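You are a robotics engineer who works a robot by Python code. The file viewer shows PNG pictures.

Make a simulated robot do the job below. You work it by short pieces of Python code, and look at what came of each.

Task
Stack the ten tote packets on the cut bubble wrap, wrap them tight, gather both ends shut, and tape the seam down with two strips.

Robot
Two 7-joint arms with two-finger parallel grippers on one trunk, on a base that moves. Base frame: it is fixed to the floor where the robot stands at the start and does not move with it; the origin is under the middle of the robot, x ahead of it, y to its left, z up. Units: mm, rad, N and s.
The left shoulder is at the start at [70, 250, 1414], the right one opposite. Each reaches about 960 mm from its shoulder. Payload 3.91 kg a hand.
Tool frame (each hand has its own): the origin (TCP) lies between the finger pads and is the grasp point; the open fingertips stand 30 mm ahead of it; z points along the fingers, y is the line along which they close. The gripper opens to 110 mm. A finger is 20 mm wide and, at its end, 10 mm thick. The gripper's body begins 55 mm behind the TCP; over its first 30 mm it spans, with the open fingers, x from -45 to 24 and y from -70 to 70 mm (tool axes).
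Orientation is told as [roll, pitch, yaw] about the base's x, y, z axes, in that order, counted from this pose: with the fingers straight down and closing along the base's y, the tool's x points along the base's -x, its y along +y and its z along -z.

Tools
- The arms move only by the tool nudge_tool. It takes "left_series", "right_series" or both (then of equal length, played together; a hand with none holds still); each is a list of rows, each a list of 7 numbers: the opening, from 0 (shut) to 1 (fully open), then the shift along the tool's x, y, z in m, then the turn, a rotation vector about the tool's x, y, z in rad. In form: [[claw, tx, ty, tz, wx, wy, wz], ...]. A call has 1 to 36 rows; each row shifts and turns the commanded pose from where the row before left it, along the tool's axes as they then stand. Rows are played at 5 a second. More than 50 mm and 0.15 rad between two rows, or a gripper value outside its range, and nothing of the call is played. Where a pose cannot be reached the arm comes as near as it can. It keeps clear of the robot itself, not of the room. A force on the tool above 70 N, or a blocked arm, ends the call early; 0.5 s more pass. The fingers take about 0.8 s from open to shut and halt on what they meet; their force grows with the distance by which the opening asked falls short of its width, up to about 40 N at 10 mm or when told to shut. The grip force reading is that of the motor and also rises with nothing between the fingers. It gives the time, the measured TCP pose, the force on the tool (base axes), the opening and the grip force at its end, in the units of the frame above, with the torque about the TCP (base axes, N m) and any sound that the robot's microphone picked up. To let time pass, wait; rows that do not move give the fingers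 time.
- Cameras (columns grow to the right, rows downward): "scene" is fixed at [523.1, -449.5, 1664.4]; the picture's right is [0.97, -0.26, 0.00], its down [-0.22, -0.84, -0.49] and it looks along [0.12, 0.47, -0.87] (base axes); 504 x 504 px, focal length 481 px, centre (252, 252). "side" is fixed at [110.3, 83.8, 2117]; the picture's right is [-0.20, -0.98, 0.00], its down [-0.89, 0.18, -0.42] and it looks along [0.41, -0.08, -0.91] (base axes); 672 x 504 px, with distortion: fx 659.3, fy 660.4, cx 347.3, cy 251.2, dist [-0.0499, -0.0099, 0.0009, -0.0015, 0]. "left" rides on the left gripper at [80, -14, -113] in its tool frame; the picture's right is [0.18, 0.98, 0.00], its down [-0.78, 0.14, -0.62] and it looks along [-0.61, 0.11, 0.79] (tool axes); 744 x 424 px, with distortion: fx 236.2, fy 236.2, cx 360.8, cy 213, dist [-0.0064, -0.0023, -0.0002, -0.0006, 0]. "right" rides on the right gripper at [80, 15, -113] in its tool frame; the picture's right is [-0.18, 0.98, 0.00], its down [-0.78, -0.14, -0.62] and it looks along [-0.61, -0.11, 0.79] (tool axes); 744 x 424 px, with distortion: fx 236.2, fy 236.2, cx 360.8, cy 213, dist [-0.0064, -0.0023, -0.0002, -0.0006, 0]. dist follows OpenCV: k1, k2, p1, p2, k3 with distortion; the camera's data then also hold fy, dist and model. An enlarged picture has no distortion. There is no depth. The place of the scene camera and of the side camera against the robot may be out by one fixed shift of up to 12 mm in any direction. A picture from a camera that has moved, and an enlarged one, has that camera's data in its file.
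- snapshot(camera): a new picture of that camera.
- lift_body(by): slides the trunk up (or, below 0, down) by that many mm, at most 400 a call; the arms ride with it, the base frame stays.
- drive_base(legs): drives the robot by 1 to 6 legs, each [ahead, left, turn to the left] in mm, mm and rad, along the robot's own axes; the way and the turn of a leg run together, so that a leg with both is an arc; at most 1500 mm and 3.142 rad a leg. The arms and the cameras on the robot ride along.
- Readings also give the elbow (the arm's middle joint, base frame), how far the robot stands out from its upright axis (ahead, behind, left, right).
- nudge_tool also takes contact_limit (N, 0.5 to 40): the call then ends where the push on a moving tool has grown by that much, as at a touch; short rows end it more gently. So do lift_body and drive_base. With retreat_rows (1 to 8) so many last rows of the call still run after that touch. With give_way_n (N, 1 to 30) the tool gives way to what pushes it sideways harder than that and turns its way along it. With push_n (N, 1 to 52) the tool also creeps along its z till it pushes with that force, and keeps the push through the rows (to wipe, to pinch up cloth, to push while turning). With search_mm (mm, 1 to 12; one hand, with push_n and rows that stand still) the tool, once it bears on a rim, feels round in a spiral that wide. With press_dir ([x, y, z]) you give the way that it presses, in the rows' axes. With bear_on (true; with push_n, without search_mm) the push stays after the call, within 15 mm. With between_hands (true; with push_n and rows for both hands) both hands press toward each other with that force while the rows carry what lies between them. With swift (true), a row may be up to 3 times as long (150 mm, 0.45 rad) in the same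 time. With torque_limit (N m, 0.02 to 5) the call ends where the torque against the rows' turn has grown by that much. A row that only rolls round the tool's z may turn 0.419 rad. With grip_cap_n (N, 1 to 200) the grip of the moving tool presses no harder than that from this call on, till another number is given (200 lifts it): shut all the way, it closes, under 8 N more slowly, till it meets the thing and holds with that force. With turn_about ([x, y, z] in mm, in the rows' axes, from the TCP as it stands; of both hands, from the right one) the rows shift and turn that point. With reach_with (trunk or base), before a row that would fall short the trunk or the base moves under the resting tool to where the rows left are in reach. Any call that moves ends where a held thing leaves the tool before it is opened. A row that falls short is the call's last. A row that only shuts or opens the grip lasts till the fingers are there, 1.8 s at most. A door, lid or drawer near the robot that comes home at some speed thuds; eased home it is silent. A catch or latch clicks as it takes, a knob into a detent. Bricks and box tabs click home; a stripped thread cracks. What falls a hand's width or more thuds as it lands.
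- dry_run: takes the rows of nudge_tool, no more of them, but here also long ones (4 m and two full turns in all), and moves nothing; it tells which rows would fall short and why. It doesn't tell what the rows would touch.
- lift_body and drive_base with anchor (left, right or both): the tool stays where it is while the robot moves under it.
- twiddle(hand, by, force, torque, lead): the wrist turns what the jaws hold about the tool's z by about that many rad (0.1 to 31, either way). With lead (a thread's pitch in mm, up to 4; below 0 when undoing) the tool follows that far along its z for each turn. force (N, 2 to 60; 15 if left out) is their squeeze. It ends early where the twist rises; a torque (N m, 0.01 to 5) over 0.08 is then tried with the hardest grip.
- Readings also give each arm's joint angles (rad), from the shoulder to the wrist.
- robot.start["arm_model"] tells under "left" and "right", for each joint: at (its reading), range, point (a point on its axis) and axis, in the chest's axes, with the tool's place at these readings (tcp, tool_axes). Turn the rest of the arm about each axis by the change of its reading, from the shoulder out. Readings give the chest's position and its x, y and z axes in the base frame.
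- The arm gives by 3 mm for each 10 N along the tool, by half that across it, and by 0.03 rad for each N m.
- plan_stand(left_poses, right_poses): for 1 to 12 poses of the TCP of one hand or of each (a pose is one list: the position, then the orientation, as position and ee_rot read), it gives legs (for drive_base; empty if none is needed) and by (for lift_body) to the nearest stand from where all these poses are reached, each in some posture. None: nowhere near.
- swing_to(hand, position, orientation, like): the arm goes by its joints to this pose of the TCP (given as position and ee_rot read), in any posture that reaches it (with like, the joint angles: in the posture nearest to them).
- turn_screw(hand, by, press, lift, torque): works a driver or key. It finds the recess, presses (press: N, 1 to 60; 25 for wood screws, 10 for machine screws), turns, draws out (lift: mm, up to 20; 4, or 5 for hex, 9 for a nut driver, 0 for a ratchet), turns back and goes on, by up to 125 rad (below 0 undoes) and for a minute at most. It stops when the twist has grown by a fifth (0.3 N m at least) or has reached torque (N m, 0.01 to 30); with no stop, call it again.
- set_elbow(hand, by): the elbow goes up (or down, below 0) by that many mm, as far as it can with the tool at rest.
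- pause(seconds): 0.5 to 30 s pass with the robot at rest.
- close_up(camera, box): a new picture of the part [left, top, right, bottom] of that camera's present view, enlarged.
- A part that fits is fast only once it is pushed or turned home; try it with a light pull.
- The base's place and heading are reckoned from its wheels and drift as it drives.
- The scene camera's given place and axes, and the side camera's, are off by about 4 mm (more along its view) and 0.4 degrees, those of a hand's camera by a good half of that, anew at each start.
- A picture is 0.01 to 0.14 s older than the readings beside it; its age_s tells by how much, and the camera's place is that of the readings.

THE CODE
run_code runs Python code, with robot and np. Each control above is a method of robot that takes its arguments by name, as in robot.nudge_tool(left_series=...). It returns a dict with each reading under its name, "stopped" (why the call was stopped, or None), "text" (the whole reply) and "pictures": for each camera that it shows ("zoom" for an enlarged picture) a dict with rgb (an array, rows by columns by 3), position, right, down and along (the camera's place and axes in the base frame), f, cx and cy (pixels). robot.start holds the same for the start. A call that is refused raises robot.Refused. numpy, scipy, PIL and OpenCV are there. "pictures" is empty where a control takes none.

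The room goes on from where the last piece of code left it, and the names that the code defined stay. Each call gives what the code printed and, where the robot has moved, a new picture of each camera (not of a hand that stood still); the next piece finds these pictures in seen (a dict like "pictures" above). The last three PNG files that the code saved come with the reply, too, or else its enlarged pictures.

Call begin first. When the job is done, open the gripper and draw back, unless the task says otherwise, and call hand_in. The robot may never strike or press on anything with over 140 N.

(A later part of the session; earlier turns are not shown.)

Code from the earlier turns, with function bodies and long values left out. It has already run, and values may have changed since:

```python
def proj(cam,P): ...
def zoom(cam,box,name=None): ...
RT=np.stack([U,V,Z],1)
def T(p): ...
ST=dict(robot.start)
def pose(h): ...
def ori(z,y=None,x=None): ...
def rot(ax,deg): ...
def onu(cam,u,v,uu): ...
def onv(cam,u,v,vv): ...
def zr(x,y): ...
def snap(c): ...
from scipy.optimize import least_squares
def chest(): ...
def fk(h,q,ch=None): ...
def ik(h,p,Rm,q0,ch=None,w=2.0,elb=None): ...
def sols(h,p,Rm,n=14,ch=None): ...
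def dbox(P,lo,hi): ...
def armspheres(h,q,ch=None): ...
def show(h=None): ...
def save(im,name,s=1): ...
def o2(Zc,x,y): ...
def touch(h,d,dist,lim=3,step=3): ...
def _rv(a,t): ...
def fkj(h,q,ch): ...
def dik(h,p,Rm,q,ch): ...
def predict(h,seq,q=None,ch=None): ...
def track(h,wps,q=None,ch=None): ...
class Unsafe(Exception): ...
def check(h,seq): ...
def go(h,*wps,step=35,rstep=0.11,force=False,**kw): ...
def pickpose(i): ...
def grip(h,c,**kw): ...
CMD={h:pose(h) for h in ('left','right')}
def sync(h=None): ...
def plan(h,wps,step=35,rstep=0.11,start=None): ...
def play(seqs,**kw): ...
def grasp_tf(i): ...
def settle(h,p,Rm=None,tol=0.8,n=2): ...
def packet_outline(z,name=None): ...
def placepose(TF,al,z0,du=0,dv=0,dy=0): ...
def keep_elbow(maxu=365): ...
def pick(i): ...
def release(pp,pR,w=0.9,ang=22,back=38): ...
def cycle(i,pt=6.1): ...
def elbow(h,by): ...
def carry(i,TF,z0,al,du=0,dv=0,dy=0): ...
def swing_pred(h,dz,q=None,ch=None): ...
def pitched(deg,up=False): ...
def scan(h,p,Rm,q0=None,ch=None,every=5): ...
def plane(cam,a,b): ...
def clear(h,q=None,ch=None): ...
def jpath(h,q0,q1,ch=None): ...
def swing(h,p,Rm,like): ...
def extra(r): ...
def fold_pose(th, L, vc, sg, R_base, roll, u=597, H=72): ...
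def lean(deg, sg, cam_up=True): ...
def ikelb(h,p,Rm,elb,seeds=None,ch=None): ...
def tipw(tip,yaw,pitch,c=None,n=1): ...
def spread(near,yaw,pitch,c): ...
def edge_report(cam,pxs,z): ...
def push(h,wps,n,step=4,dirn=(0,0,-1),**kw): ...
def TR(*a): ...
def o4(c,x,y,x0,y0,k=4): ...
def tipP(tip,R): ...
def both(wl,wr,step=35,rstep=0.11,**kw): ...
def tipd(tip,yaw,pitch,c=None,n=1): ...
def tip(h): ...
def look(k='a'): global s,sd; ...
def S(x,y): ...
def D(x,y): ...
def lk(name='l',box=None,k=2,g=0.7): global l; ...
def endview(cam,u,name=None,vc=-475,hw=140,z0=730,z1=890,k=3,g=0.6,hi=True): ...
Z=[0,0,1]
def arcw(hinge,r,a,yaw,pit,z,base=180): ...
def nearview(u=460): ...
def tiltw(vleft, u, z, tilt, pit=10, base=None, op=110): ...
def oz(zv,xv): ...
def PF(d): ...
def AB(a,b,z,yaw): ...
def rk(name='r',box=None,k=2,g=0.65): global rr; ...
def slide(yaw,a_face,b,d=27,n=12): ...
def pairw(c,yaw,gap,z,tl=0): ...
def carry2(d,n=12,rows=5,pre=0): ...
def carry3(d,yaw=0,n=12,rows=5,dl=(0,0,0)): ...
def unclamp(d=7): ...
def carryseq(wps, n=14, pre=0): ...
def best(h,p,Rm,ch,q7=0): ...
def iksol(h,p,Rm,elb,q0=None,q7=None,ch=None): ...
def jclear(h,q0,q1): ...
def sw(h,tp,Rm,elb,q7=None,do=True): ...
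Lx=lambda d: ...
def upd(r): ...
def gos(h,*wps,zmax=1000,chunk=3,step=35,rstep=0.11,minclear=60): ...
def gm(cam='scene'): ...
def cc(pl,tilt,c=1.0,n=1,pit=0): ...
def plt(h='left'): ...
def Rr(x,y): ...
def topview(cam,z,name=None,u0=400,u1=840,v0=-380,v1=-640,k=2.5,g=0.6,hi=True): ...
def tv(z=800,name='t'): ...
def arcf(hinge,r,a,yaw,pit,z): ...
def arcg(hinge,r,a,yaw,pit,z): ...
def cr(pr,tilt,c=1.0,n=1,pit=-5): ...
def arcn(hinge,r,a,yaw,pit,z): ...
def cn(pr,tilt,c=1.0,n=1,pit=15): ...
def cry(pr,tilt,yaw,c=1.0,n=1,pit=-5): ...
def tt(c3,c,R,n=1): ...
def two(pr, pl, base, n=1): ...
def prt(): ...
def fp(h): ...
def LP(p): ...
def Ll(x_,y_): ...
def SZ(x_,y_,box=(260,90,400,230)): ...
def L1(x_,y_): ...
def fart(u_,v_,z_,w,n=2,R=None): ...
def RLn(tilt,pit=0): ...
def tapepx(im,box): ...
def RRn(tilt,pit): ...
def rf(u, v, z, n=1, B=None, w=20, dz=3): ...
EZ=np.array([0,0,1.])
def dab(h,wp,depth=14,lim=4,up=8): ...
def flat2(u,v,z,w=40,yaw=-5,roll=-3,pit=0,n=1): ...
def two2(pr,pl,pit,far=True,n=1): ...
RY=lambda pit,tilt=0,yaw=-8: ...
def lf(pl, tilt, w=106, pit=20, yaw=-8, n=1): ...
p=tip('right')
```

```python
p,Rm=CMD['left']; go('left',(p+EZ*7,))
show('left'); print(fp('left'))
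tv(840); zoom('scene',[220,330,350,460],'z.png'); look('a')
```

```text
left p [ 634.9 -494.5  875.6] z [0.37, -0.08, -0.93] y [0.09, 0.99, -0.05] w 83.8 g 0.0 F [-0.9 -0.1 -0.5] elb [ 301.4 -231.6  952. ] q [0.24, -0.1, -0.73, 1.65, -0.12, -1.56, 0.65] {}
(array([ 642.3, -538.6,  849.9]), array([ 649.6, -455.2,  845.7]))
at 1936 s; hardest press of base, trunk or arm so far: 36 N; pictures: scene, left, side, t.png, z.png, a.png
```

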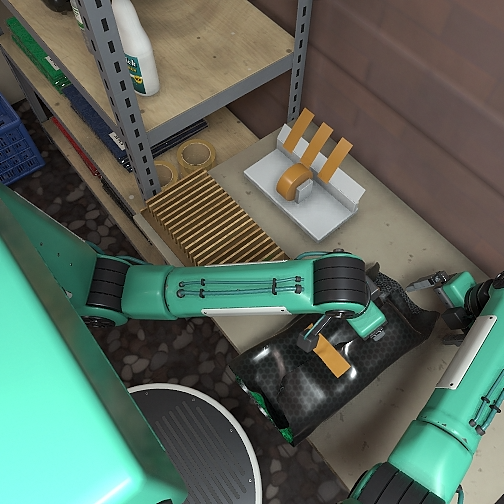

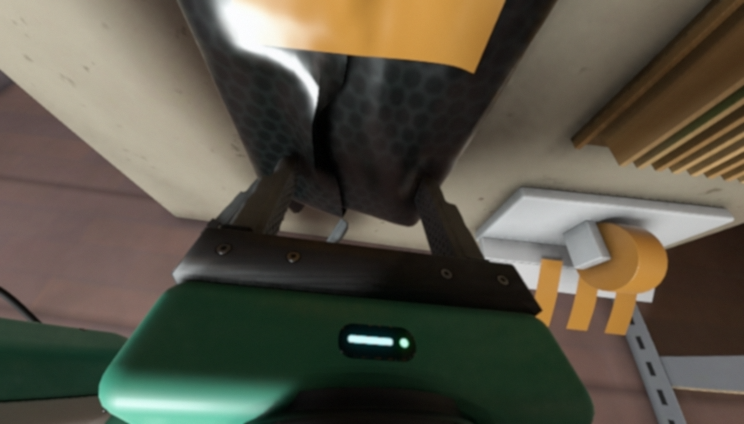

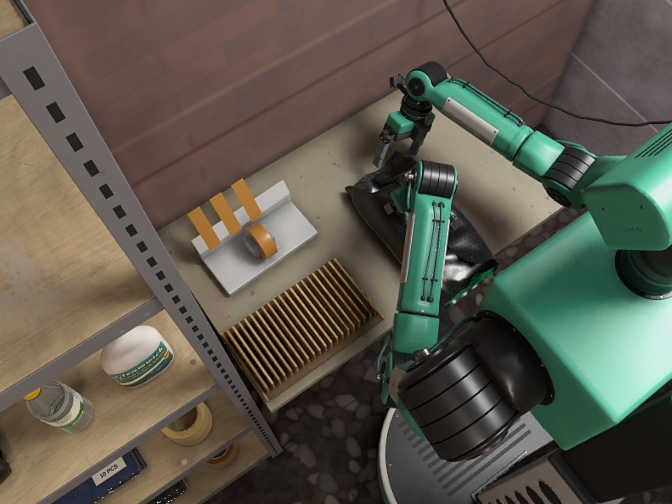

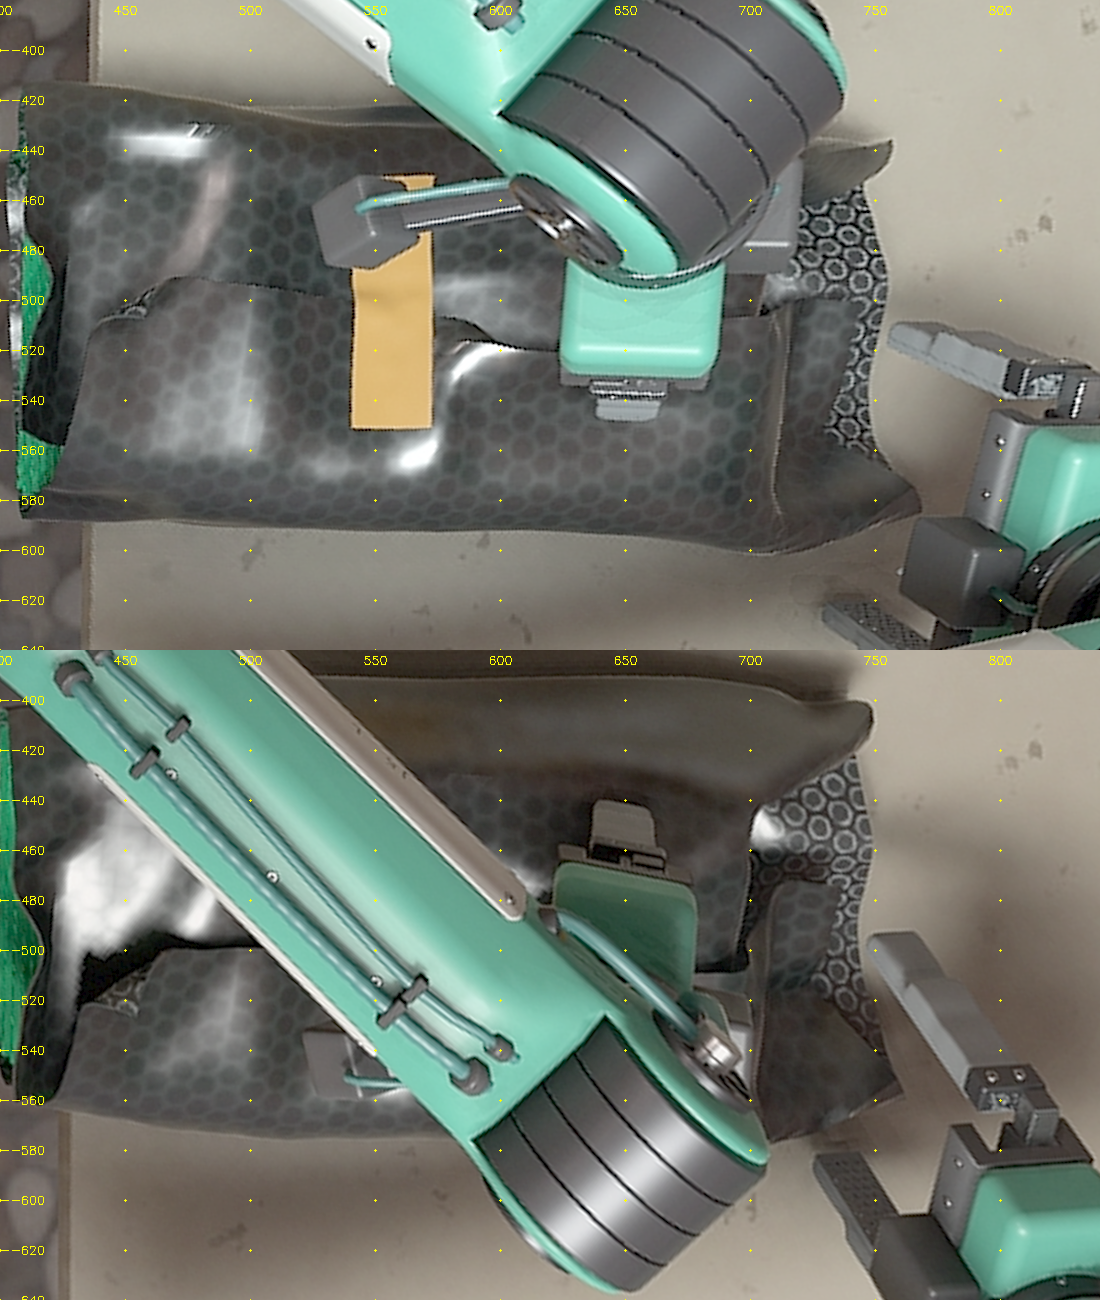

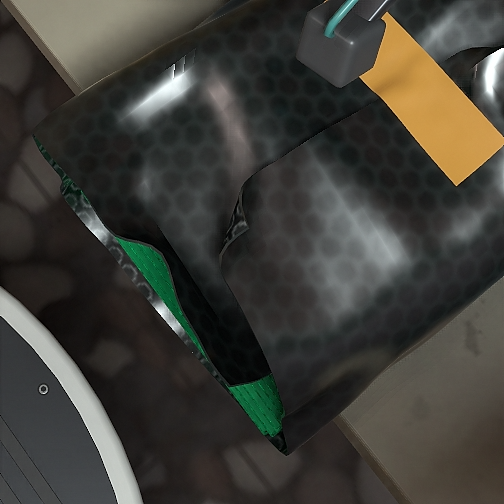

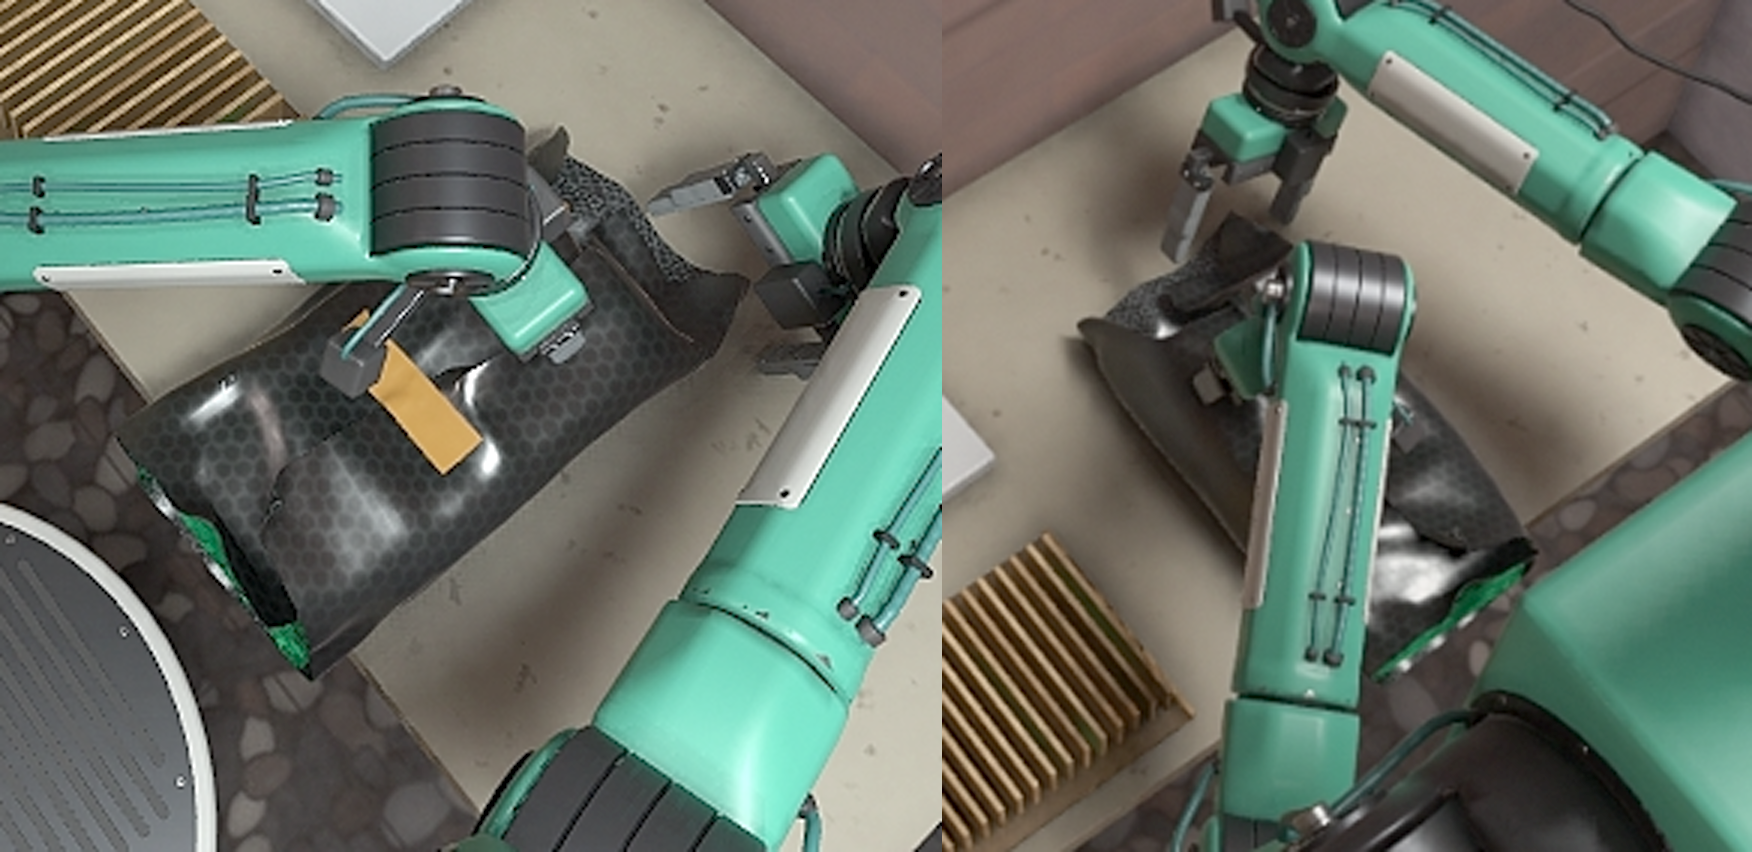

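```python
p,Rm=CMD['left']
gos('left',(p+EZ*50,),tt([520,-500,910],0.65,pitched(18)),tt([395,-503,890],0.65,pitched(12)),tt([385,-503,800],0.65,pitched(12)),zmax=960)
show('left'); print(fp('left'))
lk(); tv(800); look('a')
```

```text
left p [ 378.6 -505.5  830. ] z [0.21, 0.0, -0.98] y [0.0, 1.0, 0.0] w 71.5 g 0.1 F [ 0.5  1.  -0.1] elb [ 140.3 -203.1  939.1] q [-0.17, -0.02, -1.03, 1.91, -0.34, -1.72, 0.94] {}
(array([ 384.8, -541.2,  800.6]), array([ 384.8, -469.7,  800.7]))
at 1941 s; hardest press of base, trunk or arm so far: 36 N; pictures: scene, left, side, l.png, t.png, a.png
```

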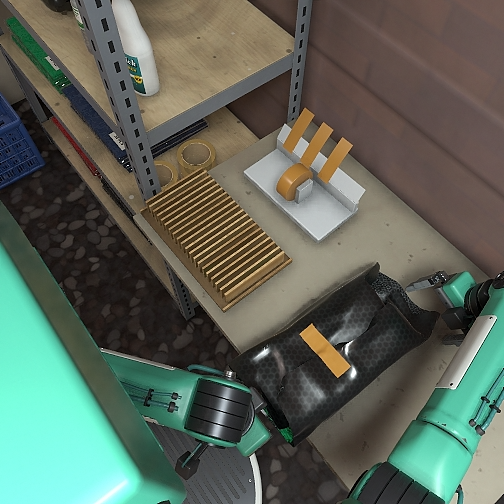

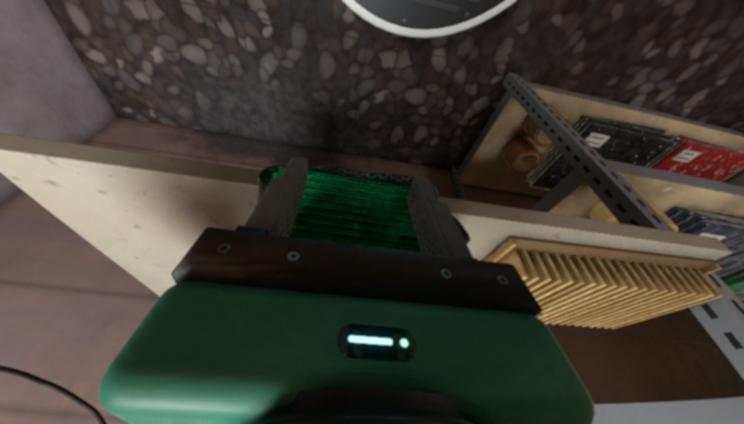

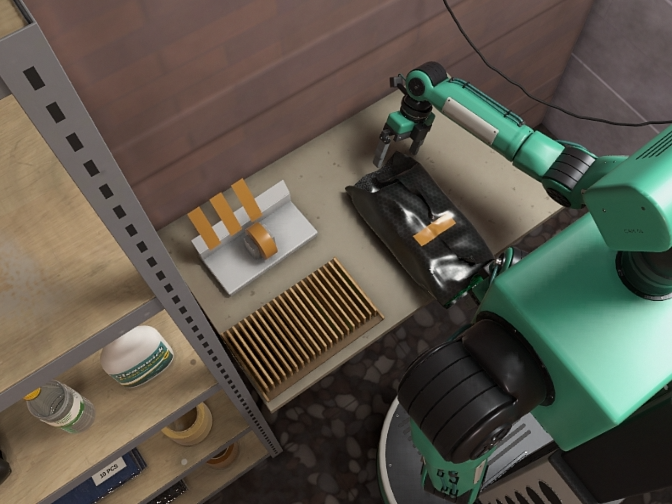

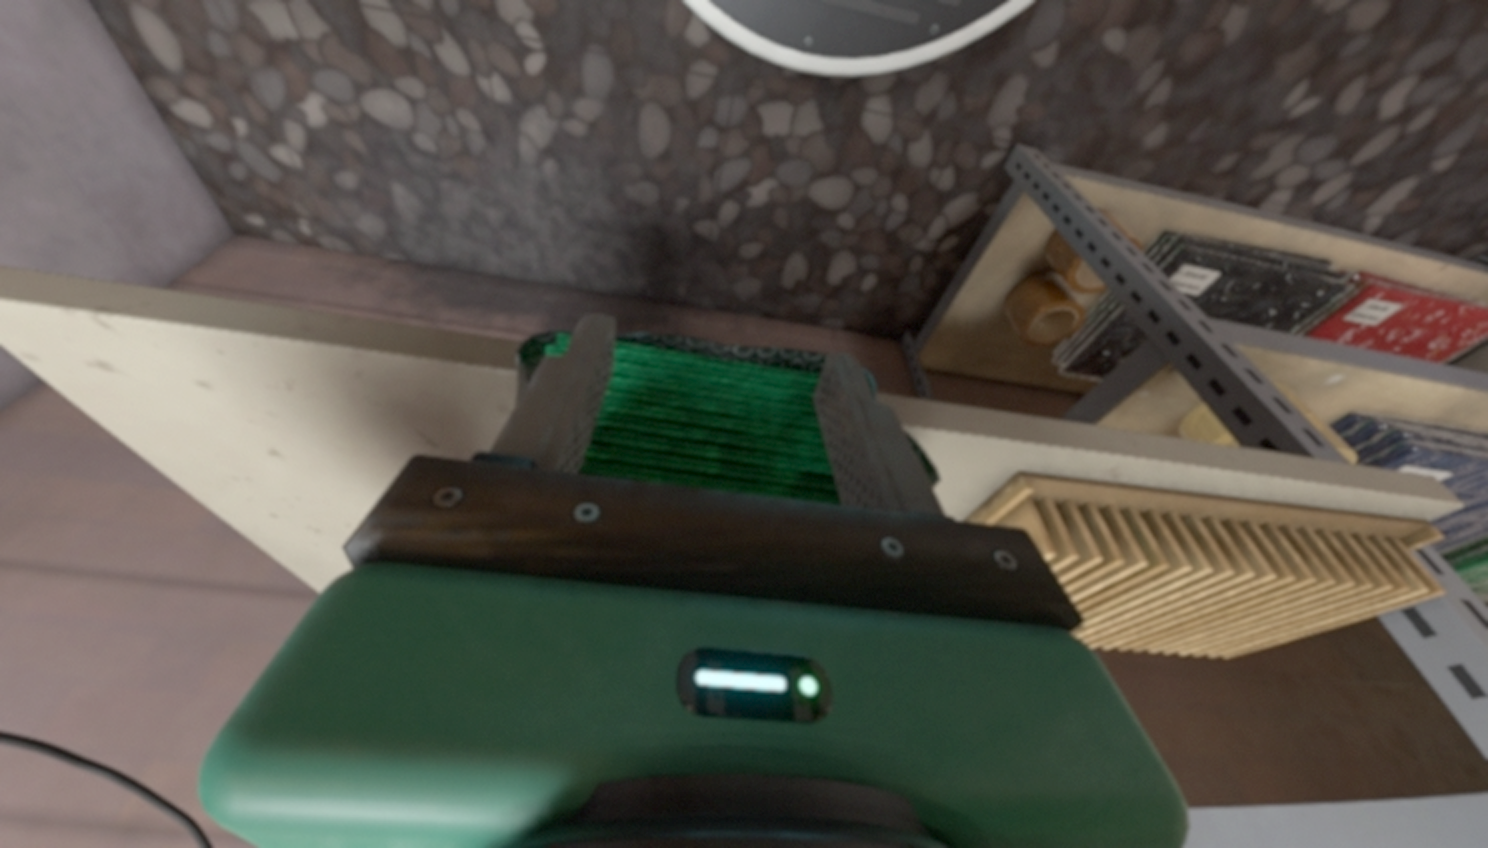

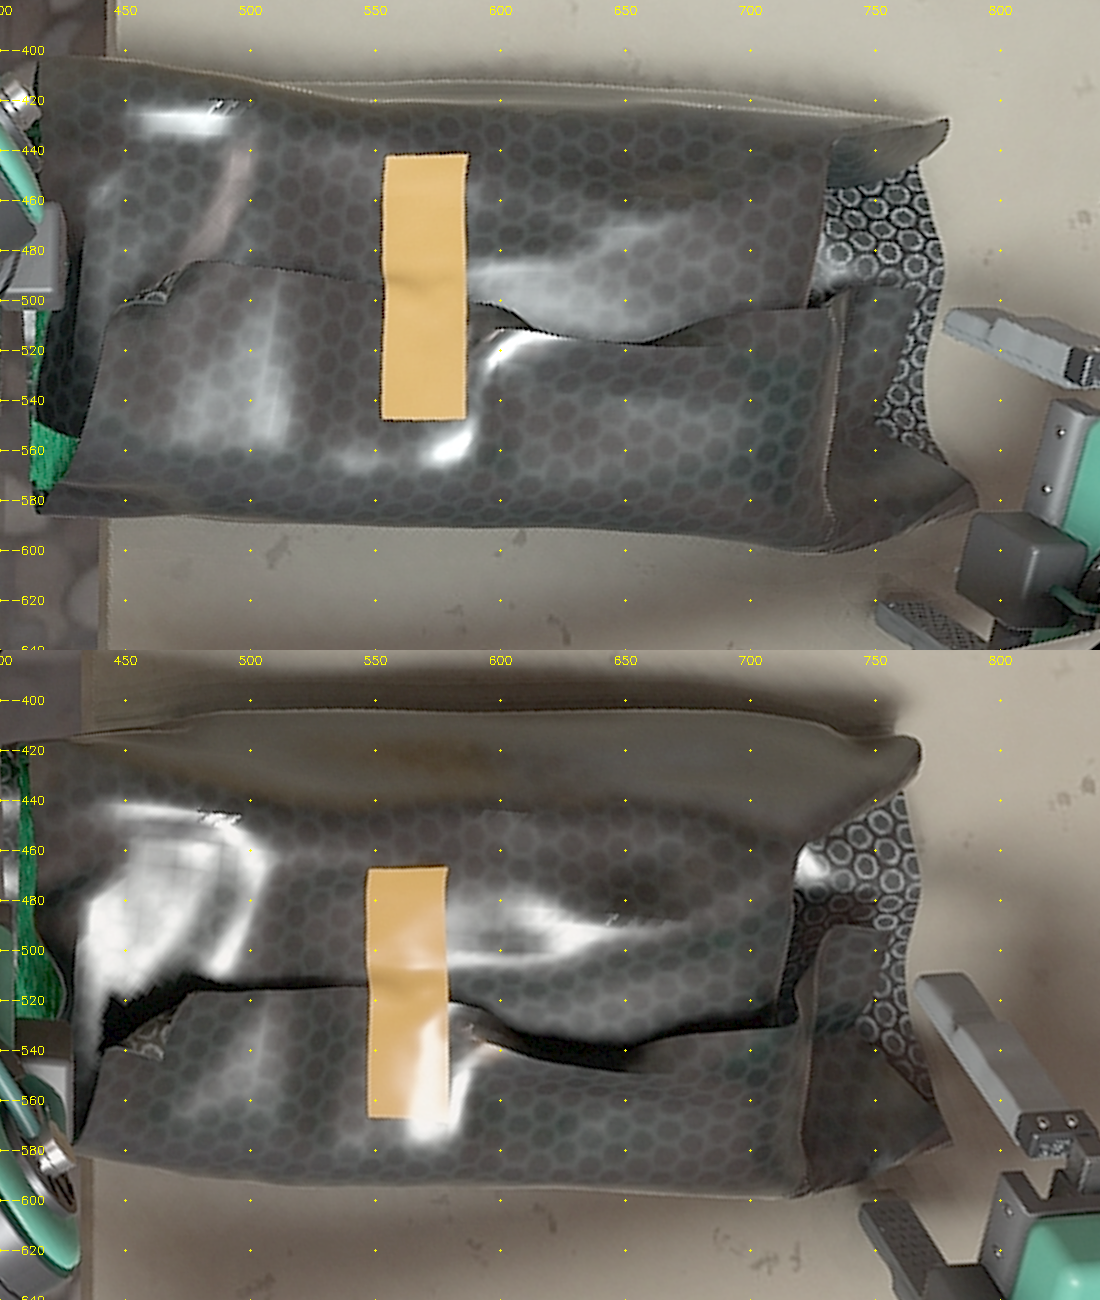

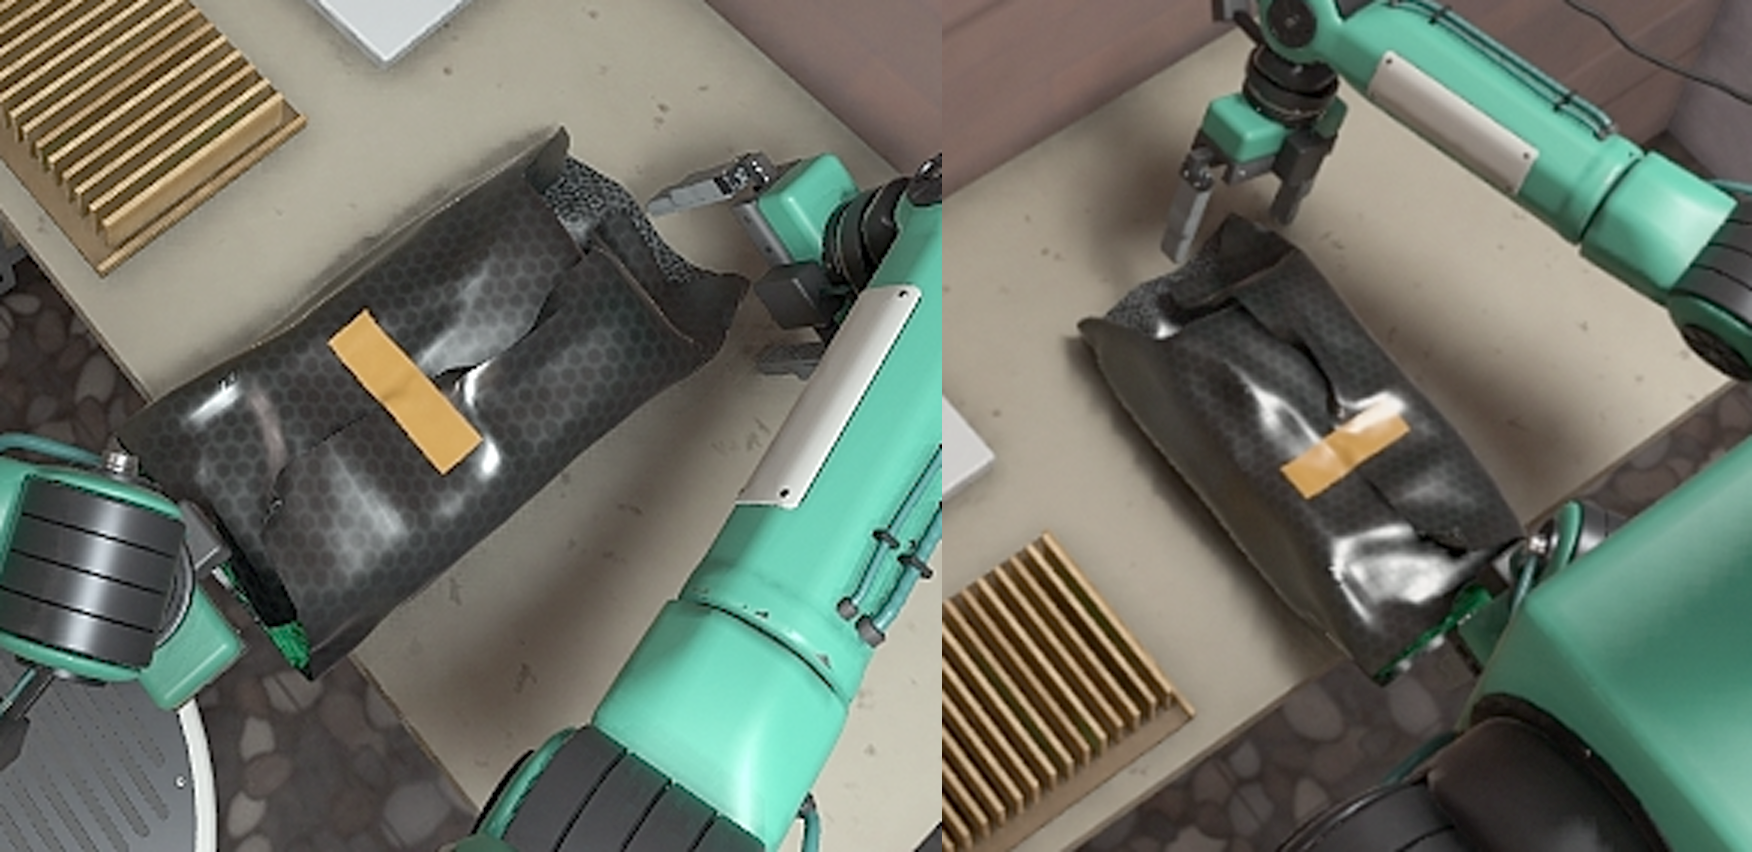

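```python
go('left',tt([378,-503,760],0.9,pitched(12)),step=20)
lk(box=(220,60,520,260),k=5,g=0.55)
def HZ(pit,sx,yaw=0):
    a=np.radians(pit); return rot(Z,yaw)@ori([np.sin(a),0,-np.cos(a)],x=[0,sx,0])
for h,el in (('left',[150,-150,930]),('right',[0,-550,950])):
  for sx in (1,-1):
    for u_ in (405,500):
      for q7 in (-2,0,2):
        try:
            Rm=HZ(86,sx); q,e=iksol(h,tipP([u_,-500,797],Rm),Rm,np.array(el,float),q7=q7)
            if e<2: print(h,sx,u_,q7,np.round(q,2).tolist(),round(e,1),np.round(fkj(h,q,chest())[2][3]),clear(h,q))
        except Exception as ex: print(ex)
print([ (np.round(j['range'],2).tolist()) for j in robot.start['arm_model']['left']['joints']] if 'joints' in robot.start['arm_model']['left'] else robot.start['arm_model']['left'].keys())
```

```text
left 1 405 -2 [-0.18, 0.1, -1.34, 1.4, -1.72, -1.37, 0.3] 0.1 [ 125. -158.  942.] {}
left 1 405 0 [-0.11, 0.11, -1.43, 1.4, -1.64, -1.45, 0.29] 0.0 [ 151. -153.  938.] {}
left 1 405 2 [-0.11, 0.11, -1.43, 1.4, -1.64, -1.45, 0.29] 0.0 [ 151. -153.  938.] {}
left 1 500 -2 [-0.14, 0.04, -1.13, 1.38, -1.74, -1.16, 0.29] 0.0 [ 145. -179.  938.] {'table': 32}
left 1 500 0 [-0.1, 0.06, -1.19, 1.38, -1.68, -1.21, 0.28] 0.0 [ 160. -173.  937.] {'table': 32}
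left 1 500 2 [-0.1, 0.06, -1.19, 1.38, -1.68, -1.21, 0.28] 0.0 [ 160. -173.  937.] {'table': 32}
left -1 405 -2 [-0.11, 0.11, -1.44, 1.4, -1.63, -1.45, -2.86] 0.0 [ 152. -153.  938.] {}
left -1 405 0 [-0.24, 0.08, -1.25, 1.4, 1.34, 1.31, 0.31] 0.1 [ 104. -164.  946.] {}
left -1 500 -2 [-0.01, 0.09, -1.33, 1.38, -1.56, -1.32, -2.87] 0.0 [ 196. -161.  935.] {'table': 32}
left -1 500 0 [-0.14, 0.05, -1.14, 1.38, 1.41, 1.17, 0.29] 0.0 [ 148. -178.  938.] {'table': 32}
right 1 405 -2 [-0.38, 0.37, -1.07, 1.65, -1.85, -1.17, -2.72] 0.2 [  59. -806.  979.] {'lamp': 91}
right 1 405 0 [-0.82, -0.21, -0.25, 1.65, 0.06, 0.65, 1.19] 0.0 [ -80. -587. 1056.] {}
right 1 500 -2 [-0.29, 0.31, -0.93, 1.62, -1.78, -1.0, -2.76] 0.3 [  94. -784.  961.] {'table': 32}
right 1 500 0 [-0.64, -0.26, -0.2, 1.62, 0.07, 0.5, 1.18] 0.0 [ -22. -572. 1014.] {'table': 32}
right -1 405 -2 [-0.82, -0.21, -0.25, 1.65, 0.06, 0.65, -1.95] 0.0 [ -80. -587. 1056.] {}
right -1 405 0 [-0.79, -0.11, -0.36, 1.65, -2.82, -0.68, 1.0] 0.0 [ -76. -628. 1042.] {}
right -1 500 -2 [-0.64, -0.26, -0.2, 1.62, 0.07, 0.5, -1.96] 0.0 [ -22. -572. 1014.] {'table': 32}
right -1 500 0 [-0.61, -0.16, -0.3, 1.62, -2.78, -0.52, 0.96] 0.0 [ -19. -608. 1002.] {'table': 32}
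dict_keys(['at', 'range', 'point', 'axis', 'slides', 'tcp', 'tool_axes'])
at 1942 s; hardest press of base, trunk or arm so far: 36 N; pictures: scene, left, side, l.png
```

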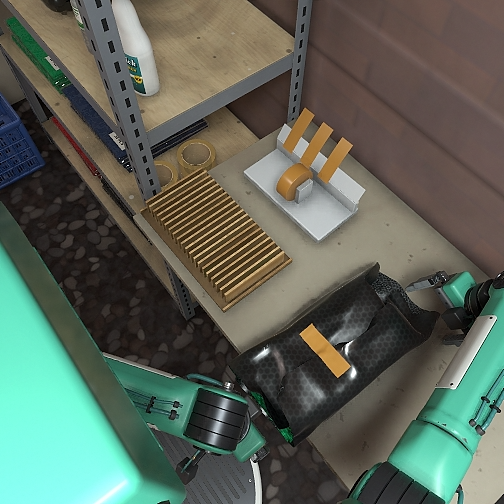

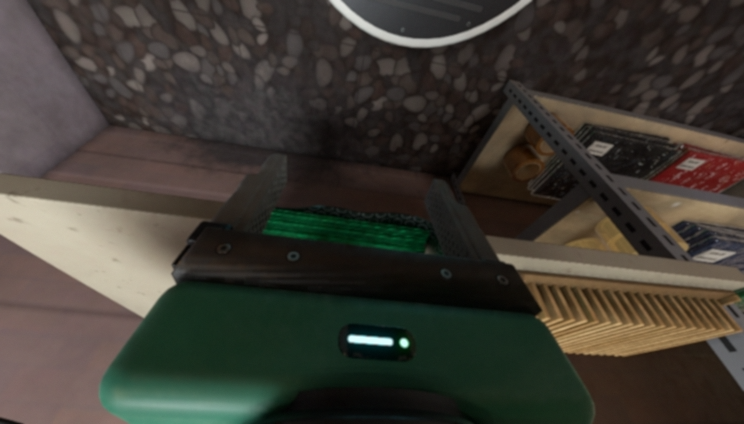

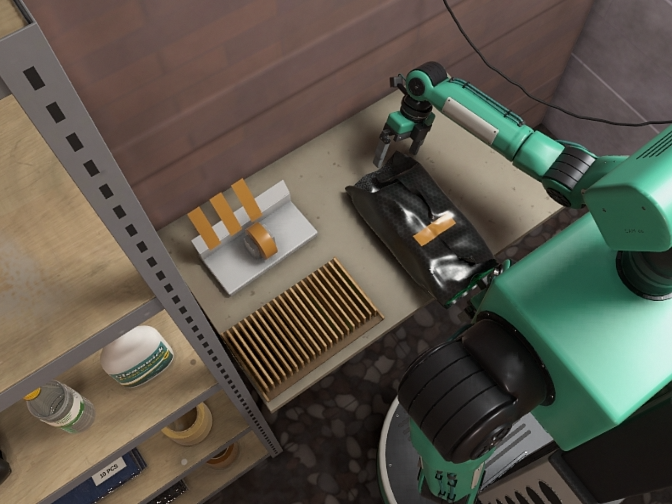

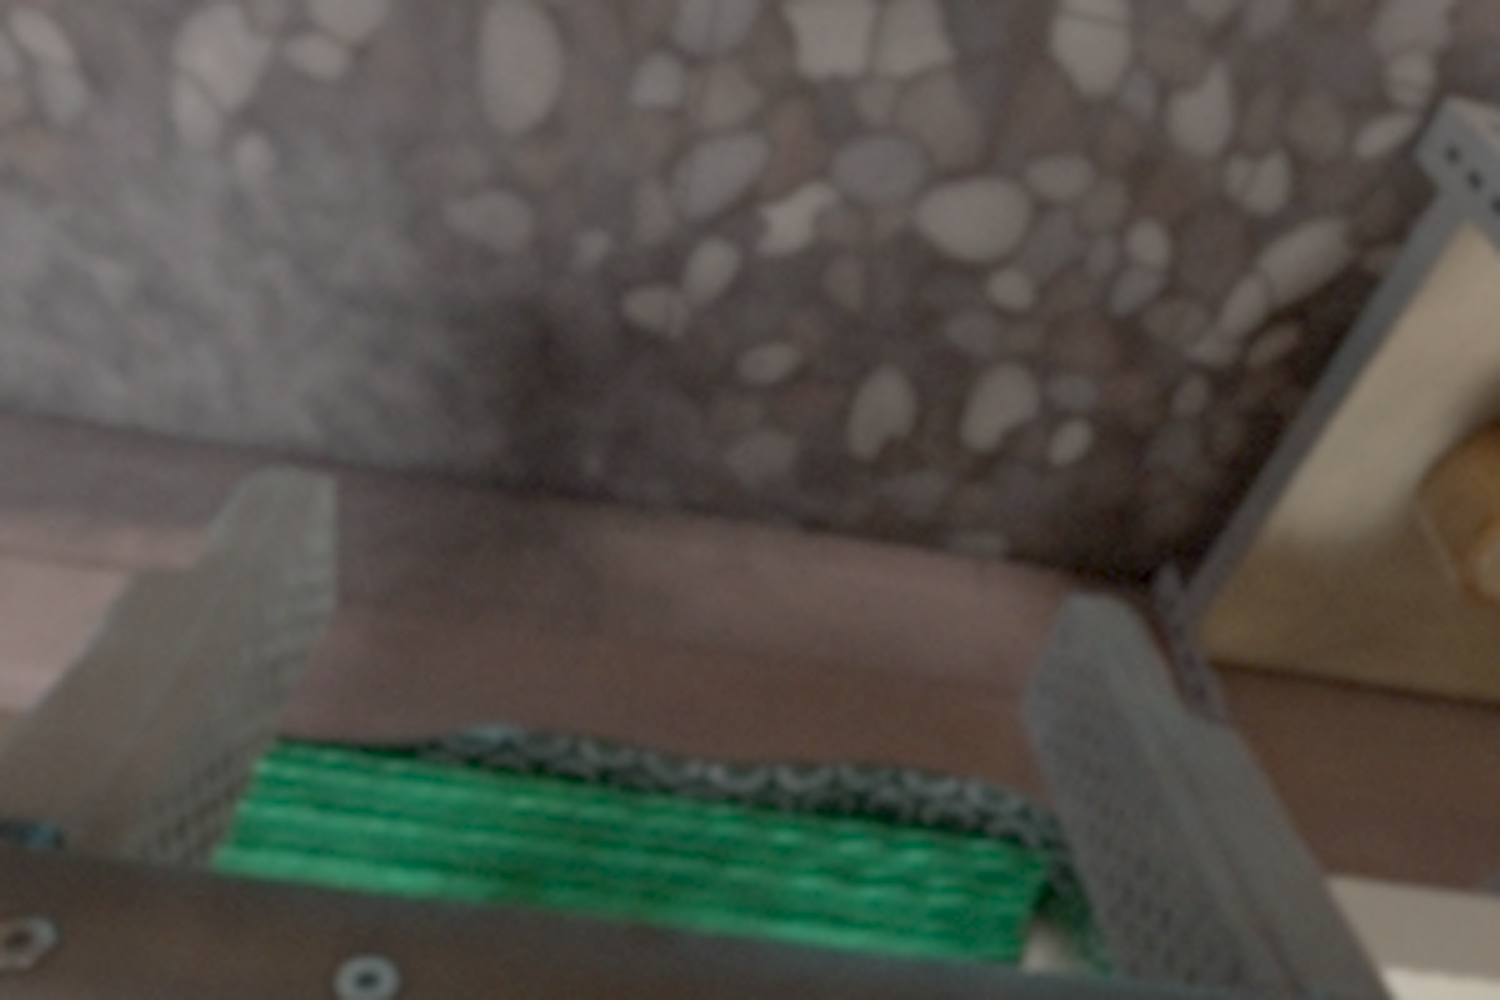

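```python
H86=HZ(86,1)
gos('left',tt([372,-503,805],0.44,pitched(14)),tt([385,-503,800],0.44,H86),zmax=960)
show('left')
lk(); lk('l2',box=(230,60,490,260),k=5,g=0.55); look('a')
```

```text
left p [ 354.3 -502.2  801.4] z [1.0, 0.0, -0.07] y [0.07, 0.0, 1.0] w 48.2 g 0.1 F [ 0.3 -0.5  0.2] elb [ 215.9 -156.7  936.2] q [0.06, 0.1, -1.73, 1.4, -1.42, -1.7, 0.29] {}
at 1949 s; hardest press of base, trunk or arm so far: 36 N; pictures: scene, left, side, l.png, l2.png, a.png
```

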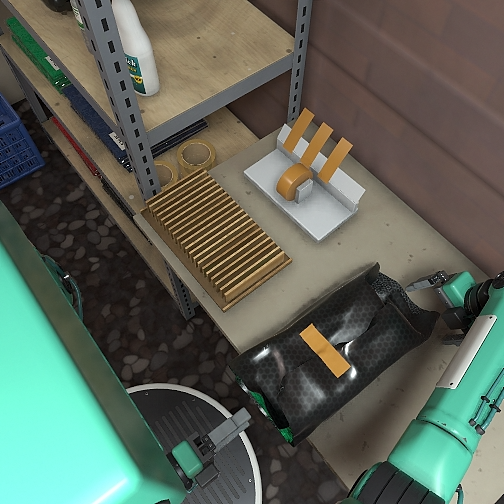

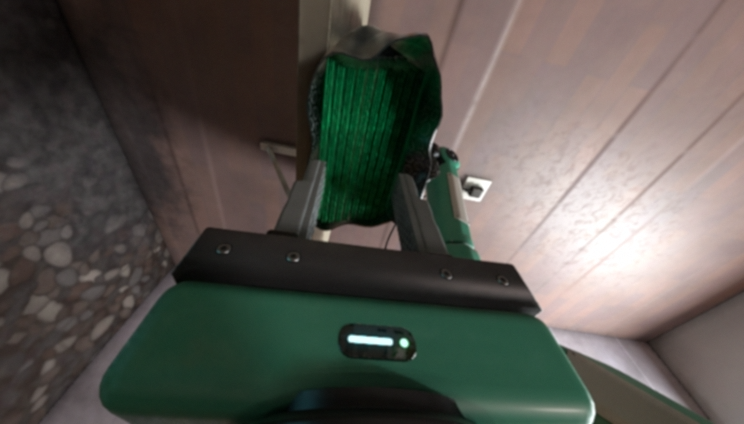

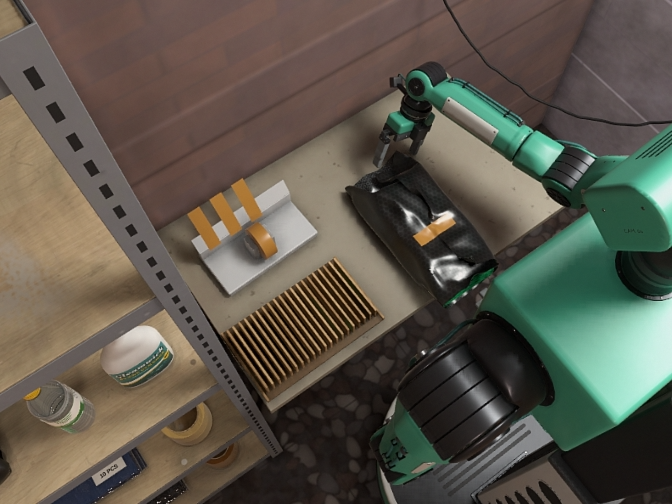

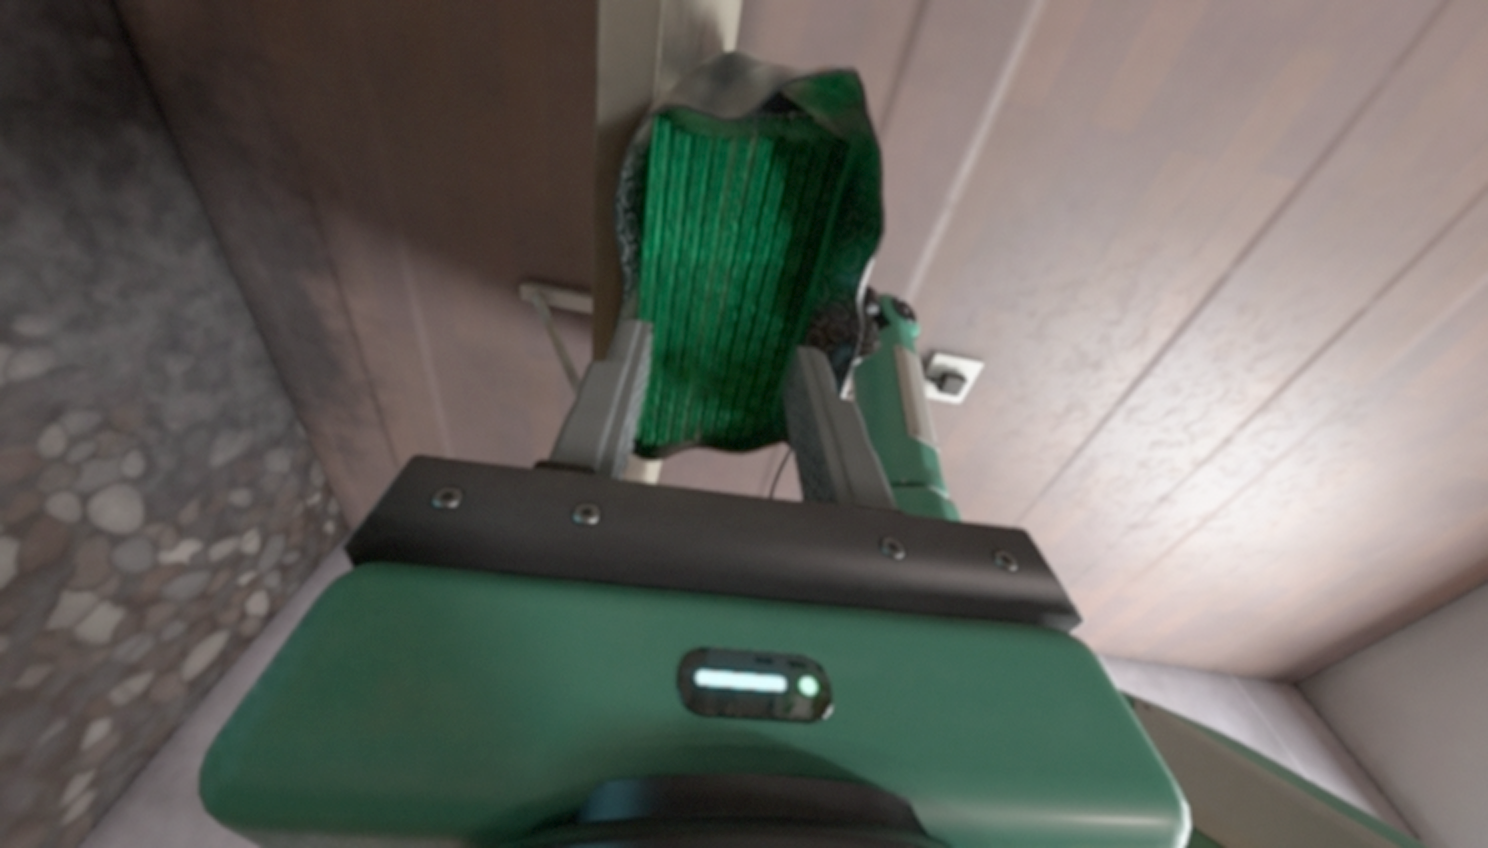

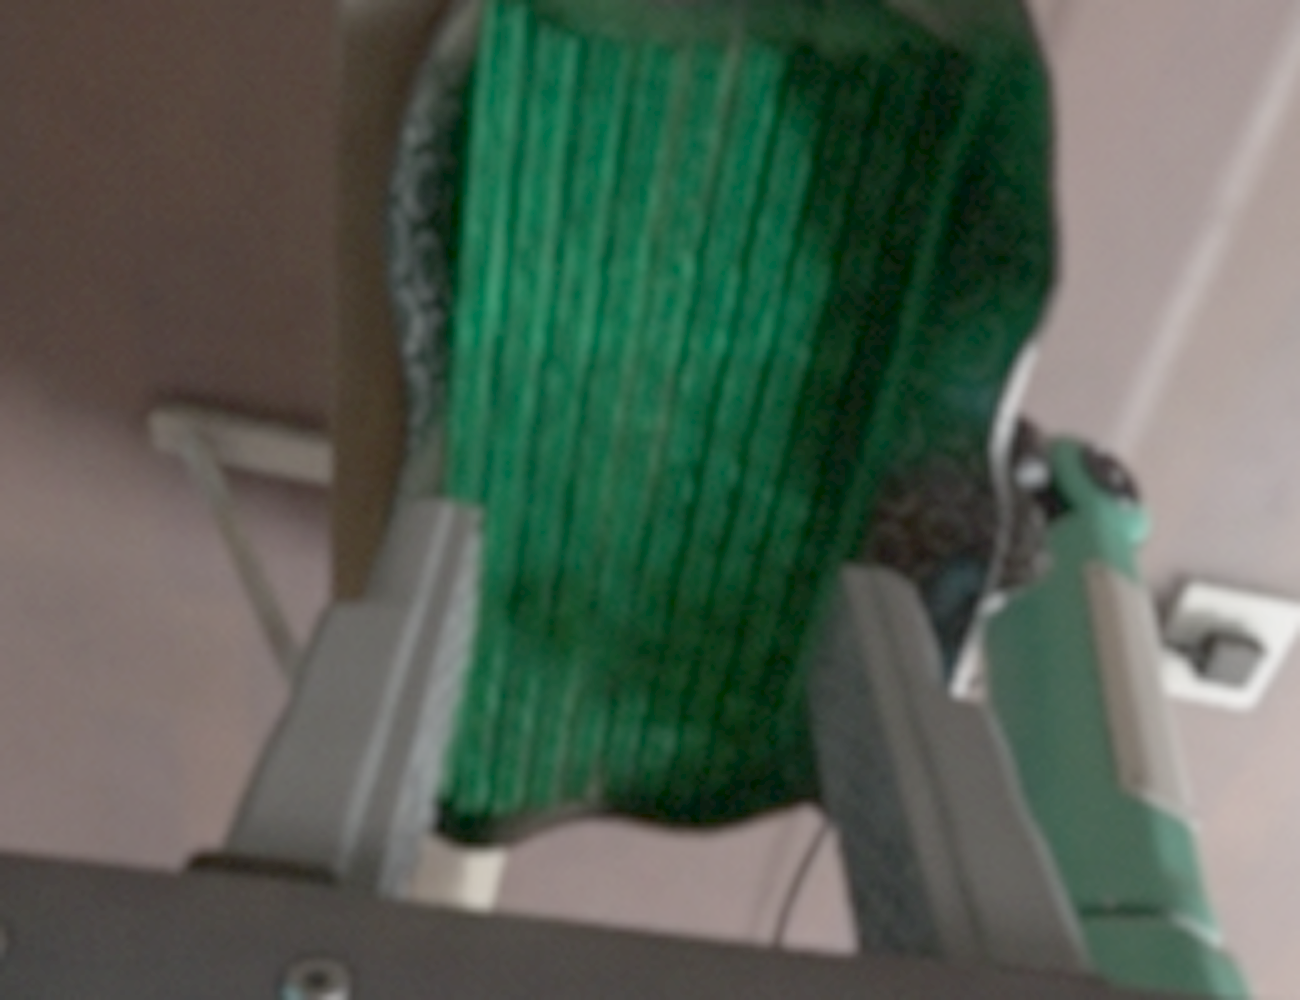

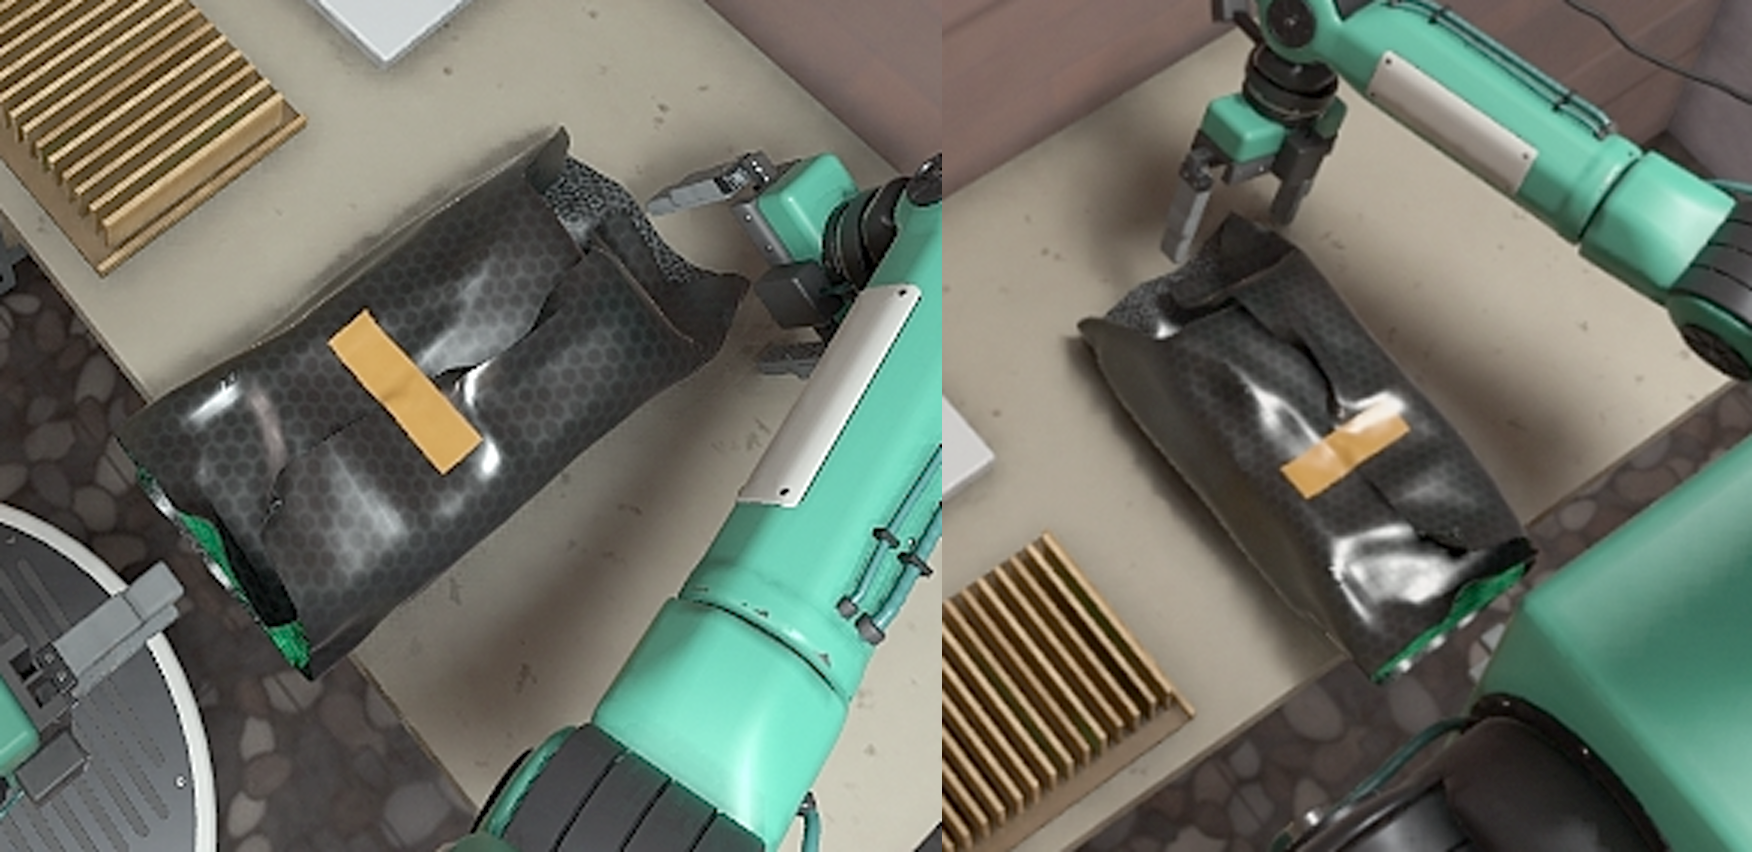

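```python
def onu(view,u_):
    o,d=view; o=T(o); d=T(d); return np.round(o+d*(u_-o[0])/d[0],1)
for nm,px in (('bl',(654,117)),('bm',(643,260)),('br',(635,445)),('tl',(850,140)),('tm',(818,280)),('tr',(785,435)),('rimtop',(858,300)),('rimtopR',(842,398)),('rimbot',(618,210))):
    try: print(nm,[onu(Ll(*px),u_).tolist() for u_ in (422,430,440)])
    except Exception as e: print(e); break
print(TR(S(303,668),Ll(635,445)))
```

```text
too many values to unpack (expected 2)
(array([ 418.9, -575.9,  768.7]), array([1.8, 1.8]))
at 1949 s; hardest press of base, trunk or arm so far: 36 N; pictures: none, as the robot has not moved
```

```python
def onu(view,u_):
    c,px,py=view
    f=lambda w: proj(c,np.array([[u_,w[0],w[1]]])@RT.T)[0]-np.array([px,py])
    w=least_squares(f,[-500,800]).x; return np.round(w,1).tolist()
for nm,px in (('bl',(654,117)),('bm',(643,260)),('br',(635,445)),('tl',(850,140)),('tm',(818,280)),('tr',(785,435)),('rimtop',(858,300)),('rimtopR',(842,398)),('rimbot',(618,210))):
    print(nm,[onu(Ll(*px),u_) for u_ in (418,426,436)])
```

```text
bl [[-440.4, 765.0], [-441.2, 763.6], [-442.2, 761.9]]
bm [[-486.3, 765.2], [-489.1, 763.8], [-492.8, 762.0]]
br [[-577.5, 768.5], [-584.5, 767.2], [-593.3, 765.7]]
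tl [[-434.9, 827.3], [-435.4, 828.7], [-436.1, 830.5]]
tm [[-480.3, 830.9], [-482.9, 832.5], [-486.2, 834.5]]
tr [[-554.5, 838.0], [-560.4, 839.9], [-567.9, 842.3]]
rimtop [[-484.6, 848.0], [-487.5, 850.4], [-491.0, 853.4]]
rimtopR [[-528.7, 856.9], [-533.5, 859.6], [-539.6, 863.1]]
rimbot [[-470.5, 755.0], [-472.6, 753.1], [-475.3, 750.8]]
at 1949 s; hardest press of base, trunk or arm so far: 36 N; pictures: none, as the robot has not moved
```

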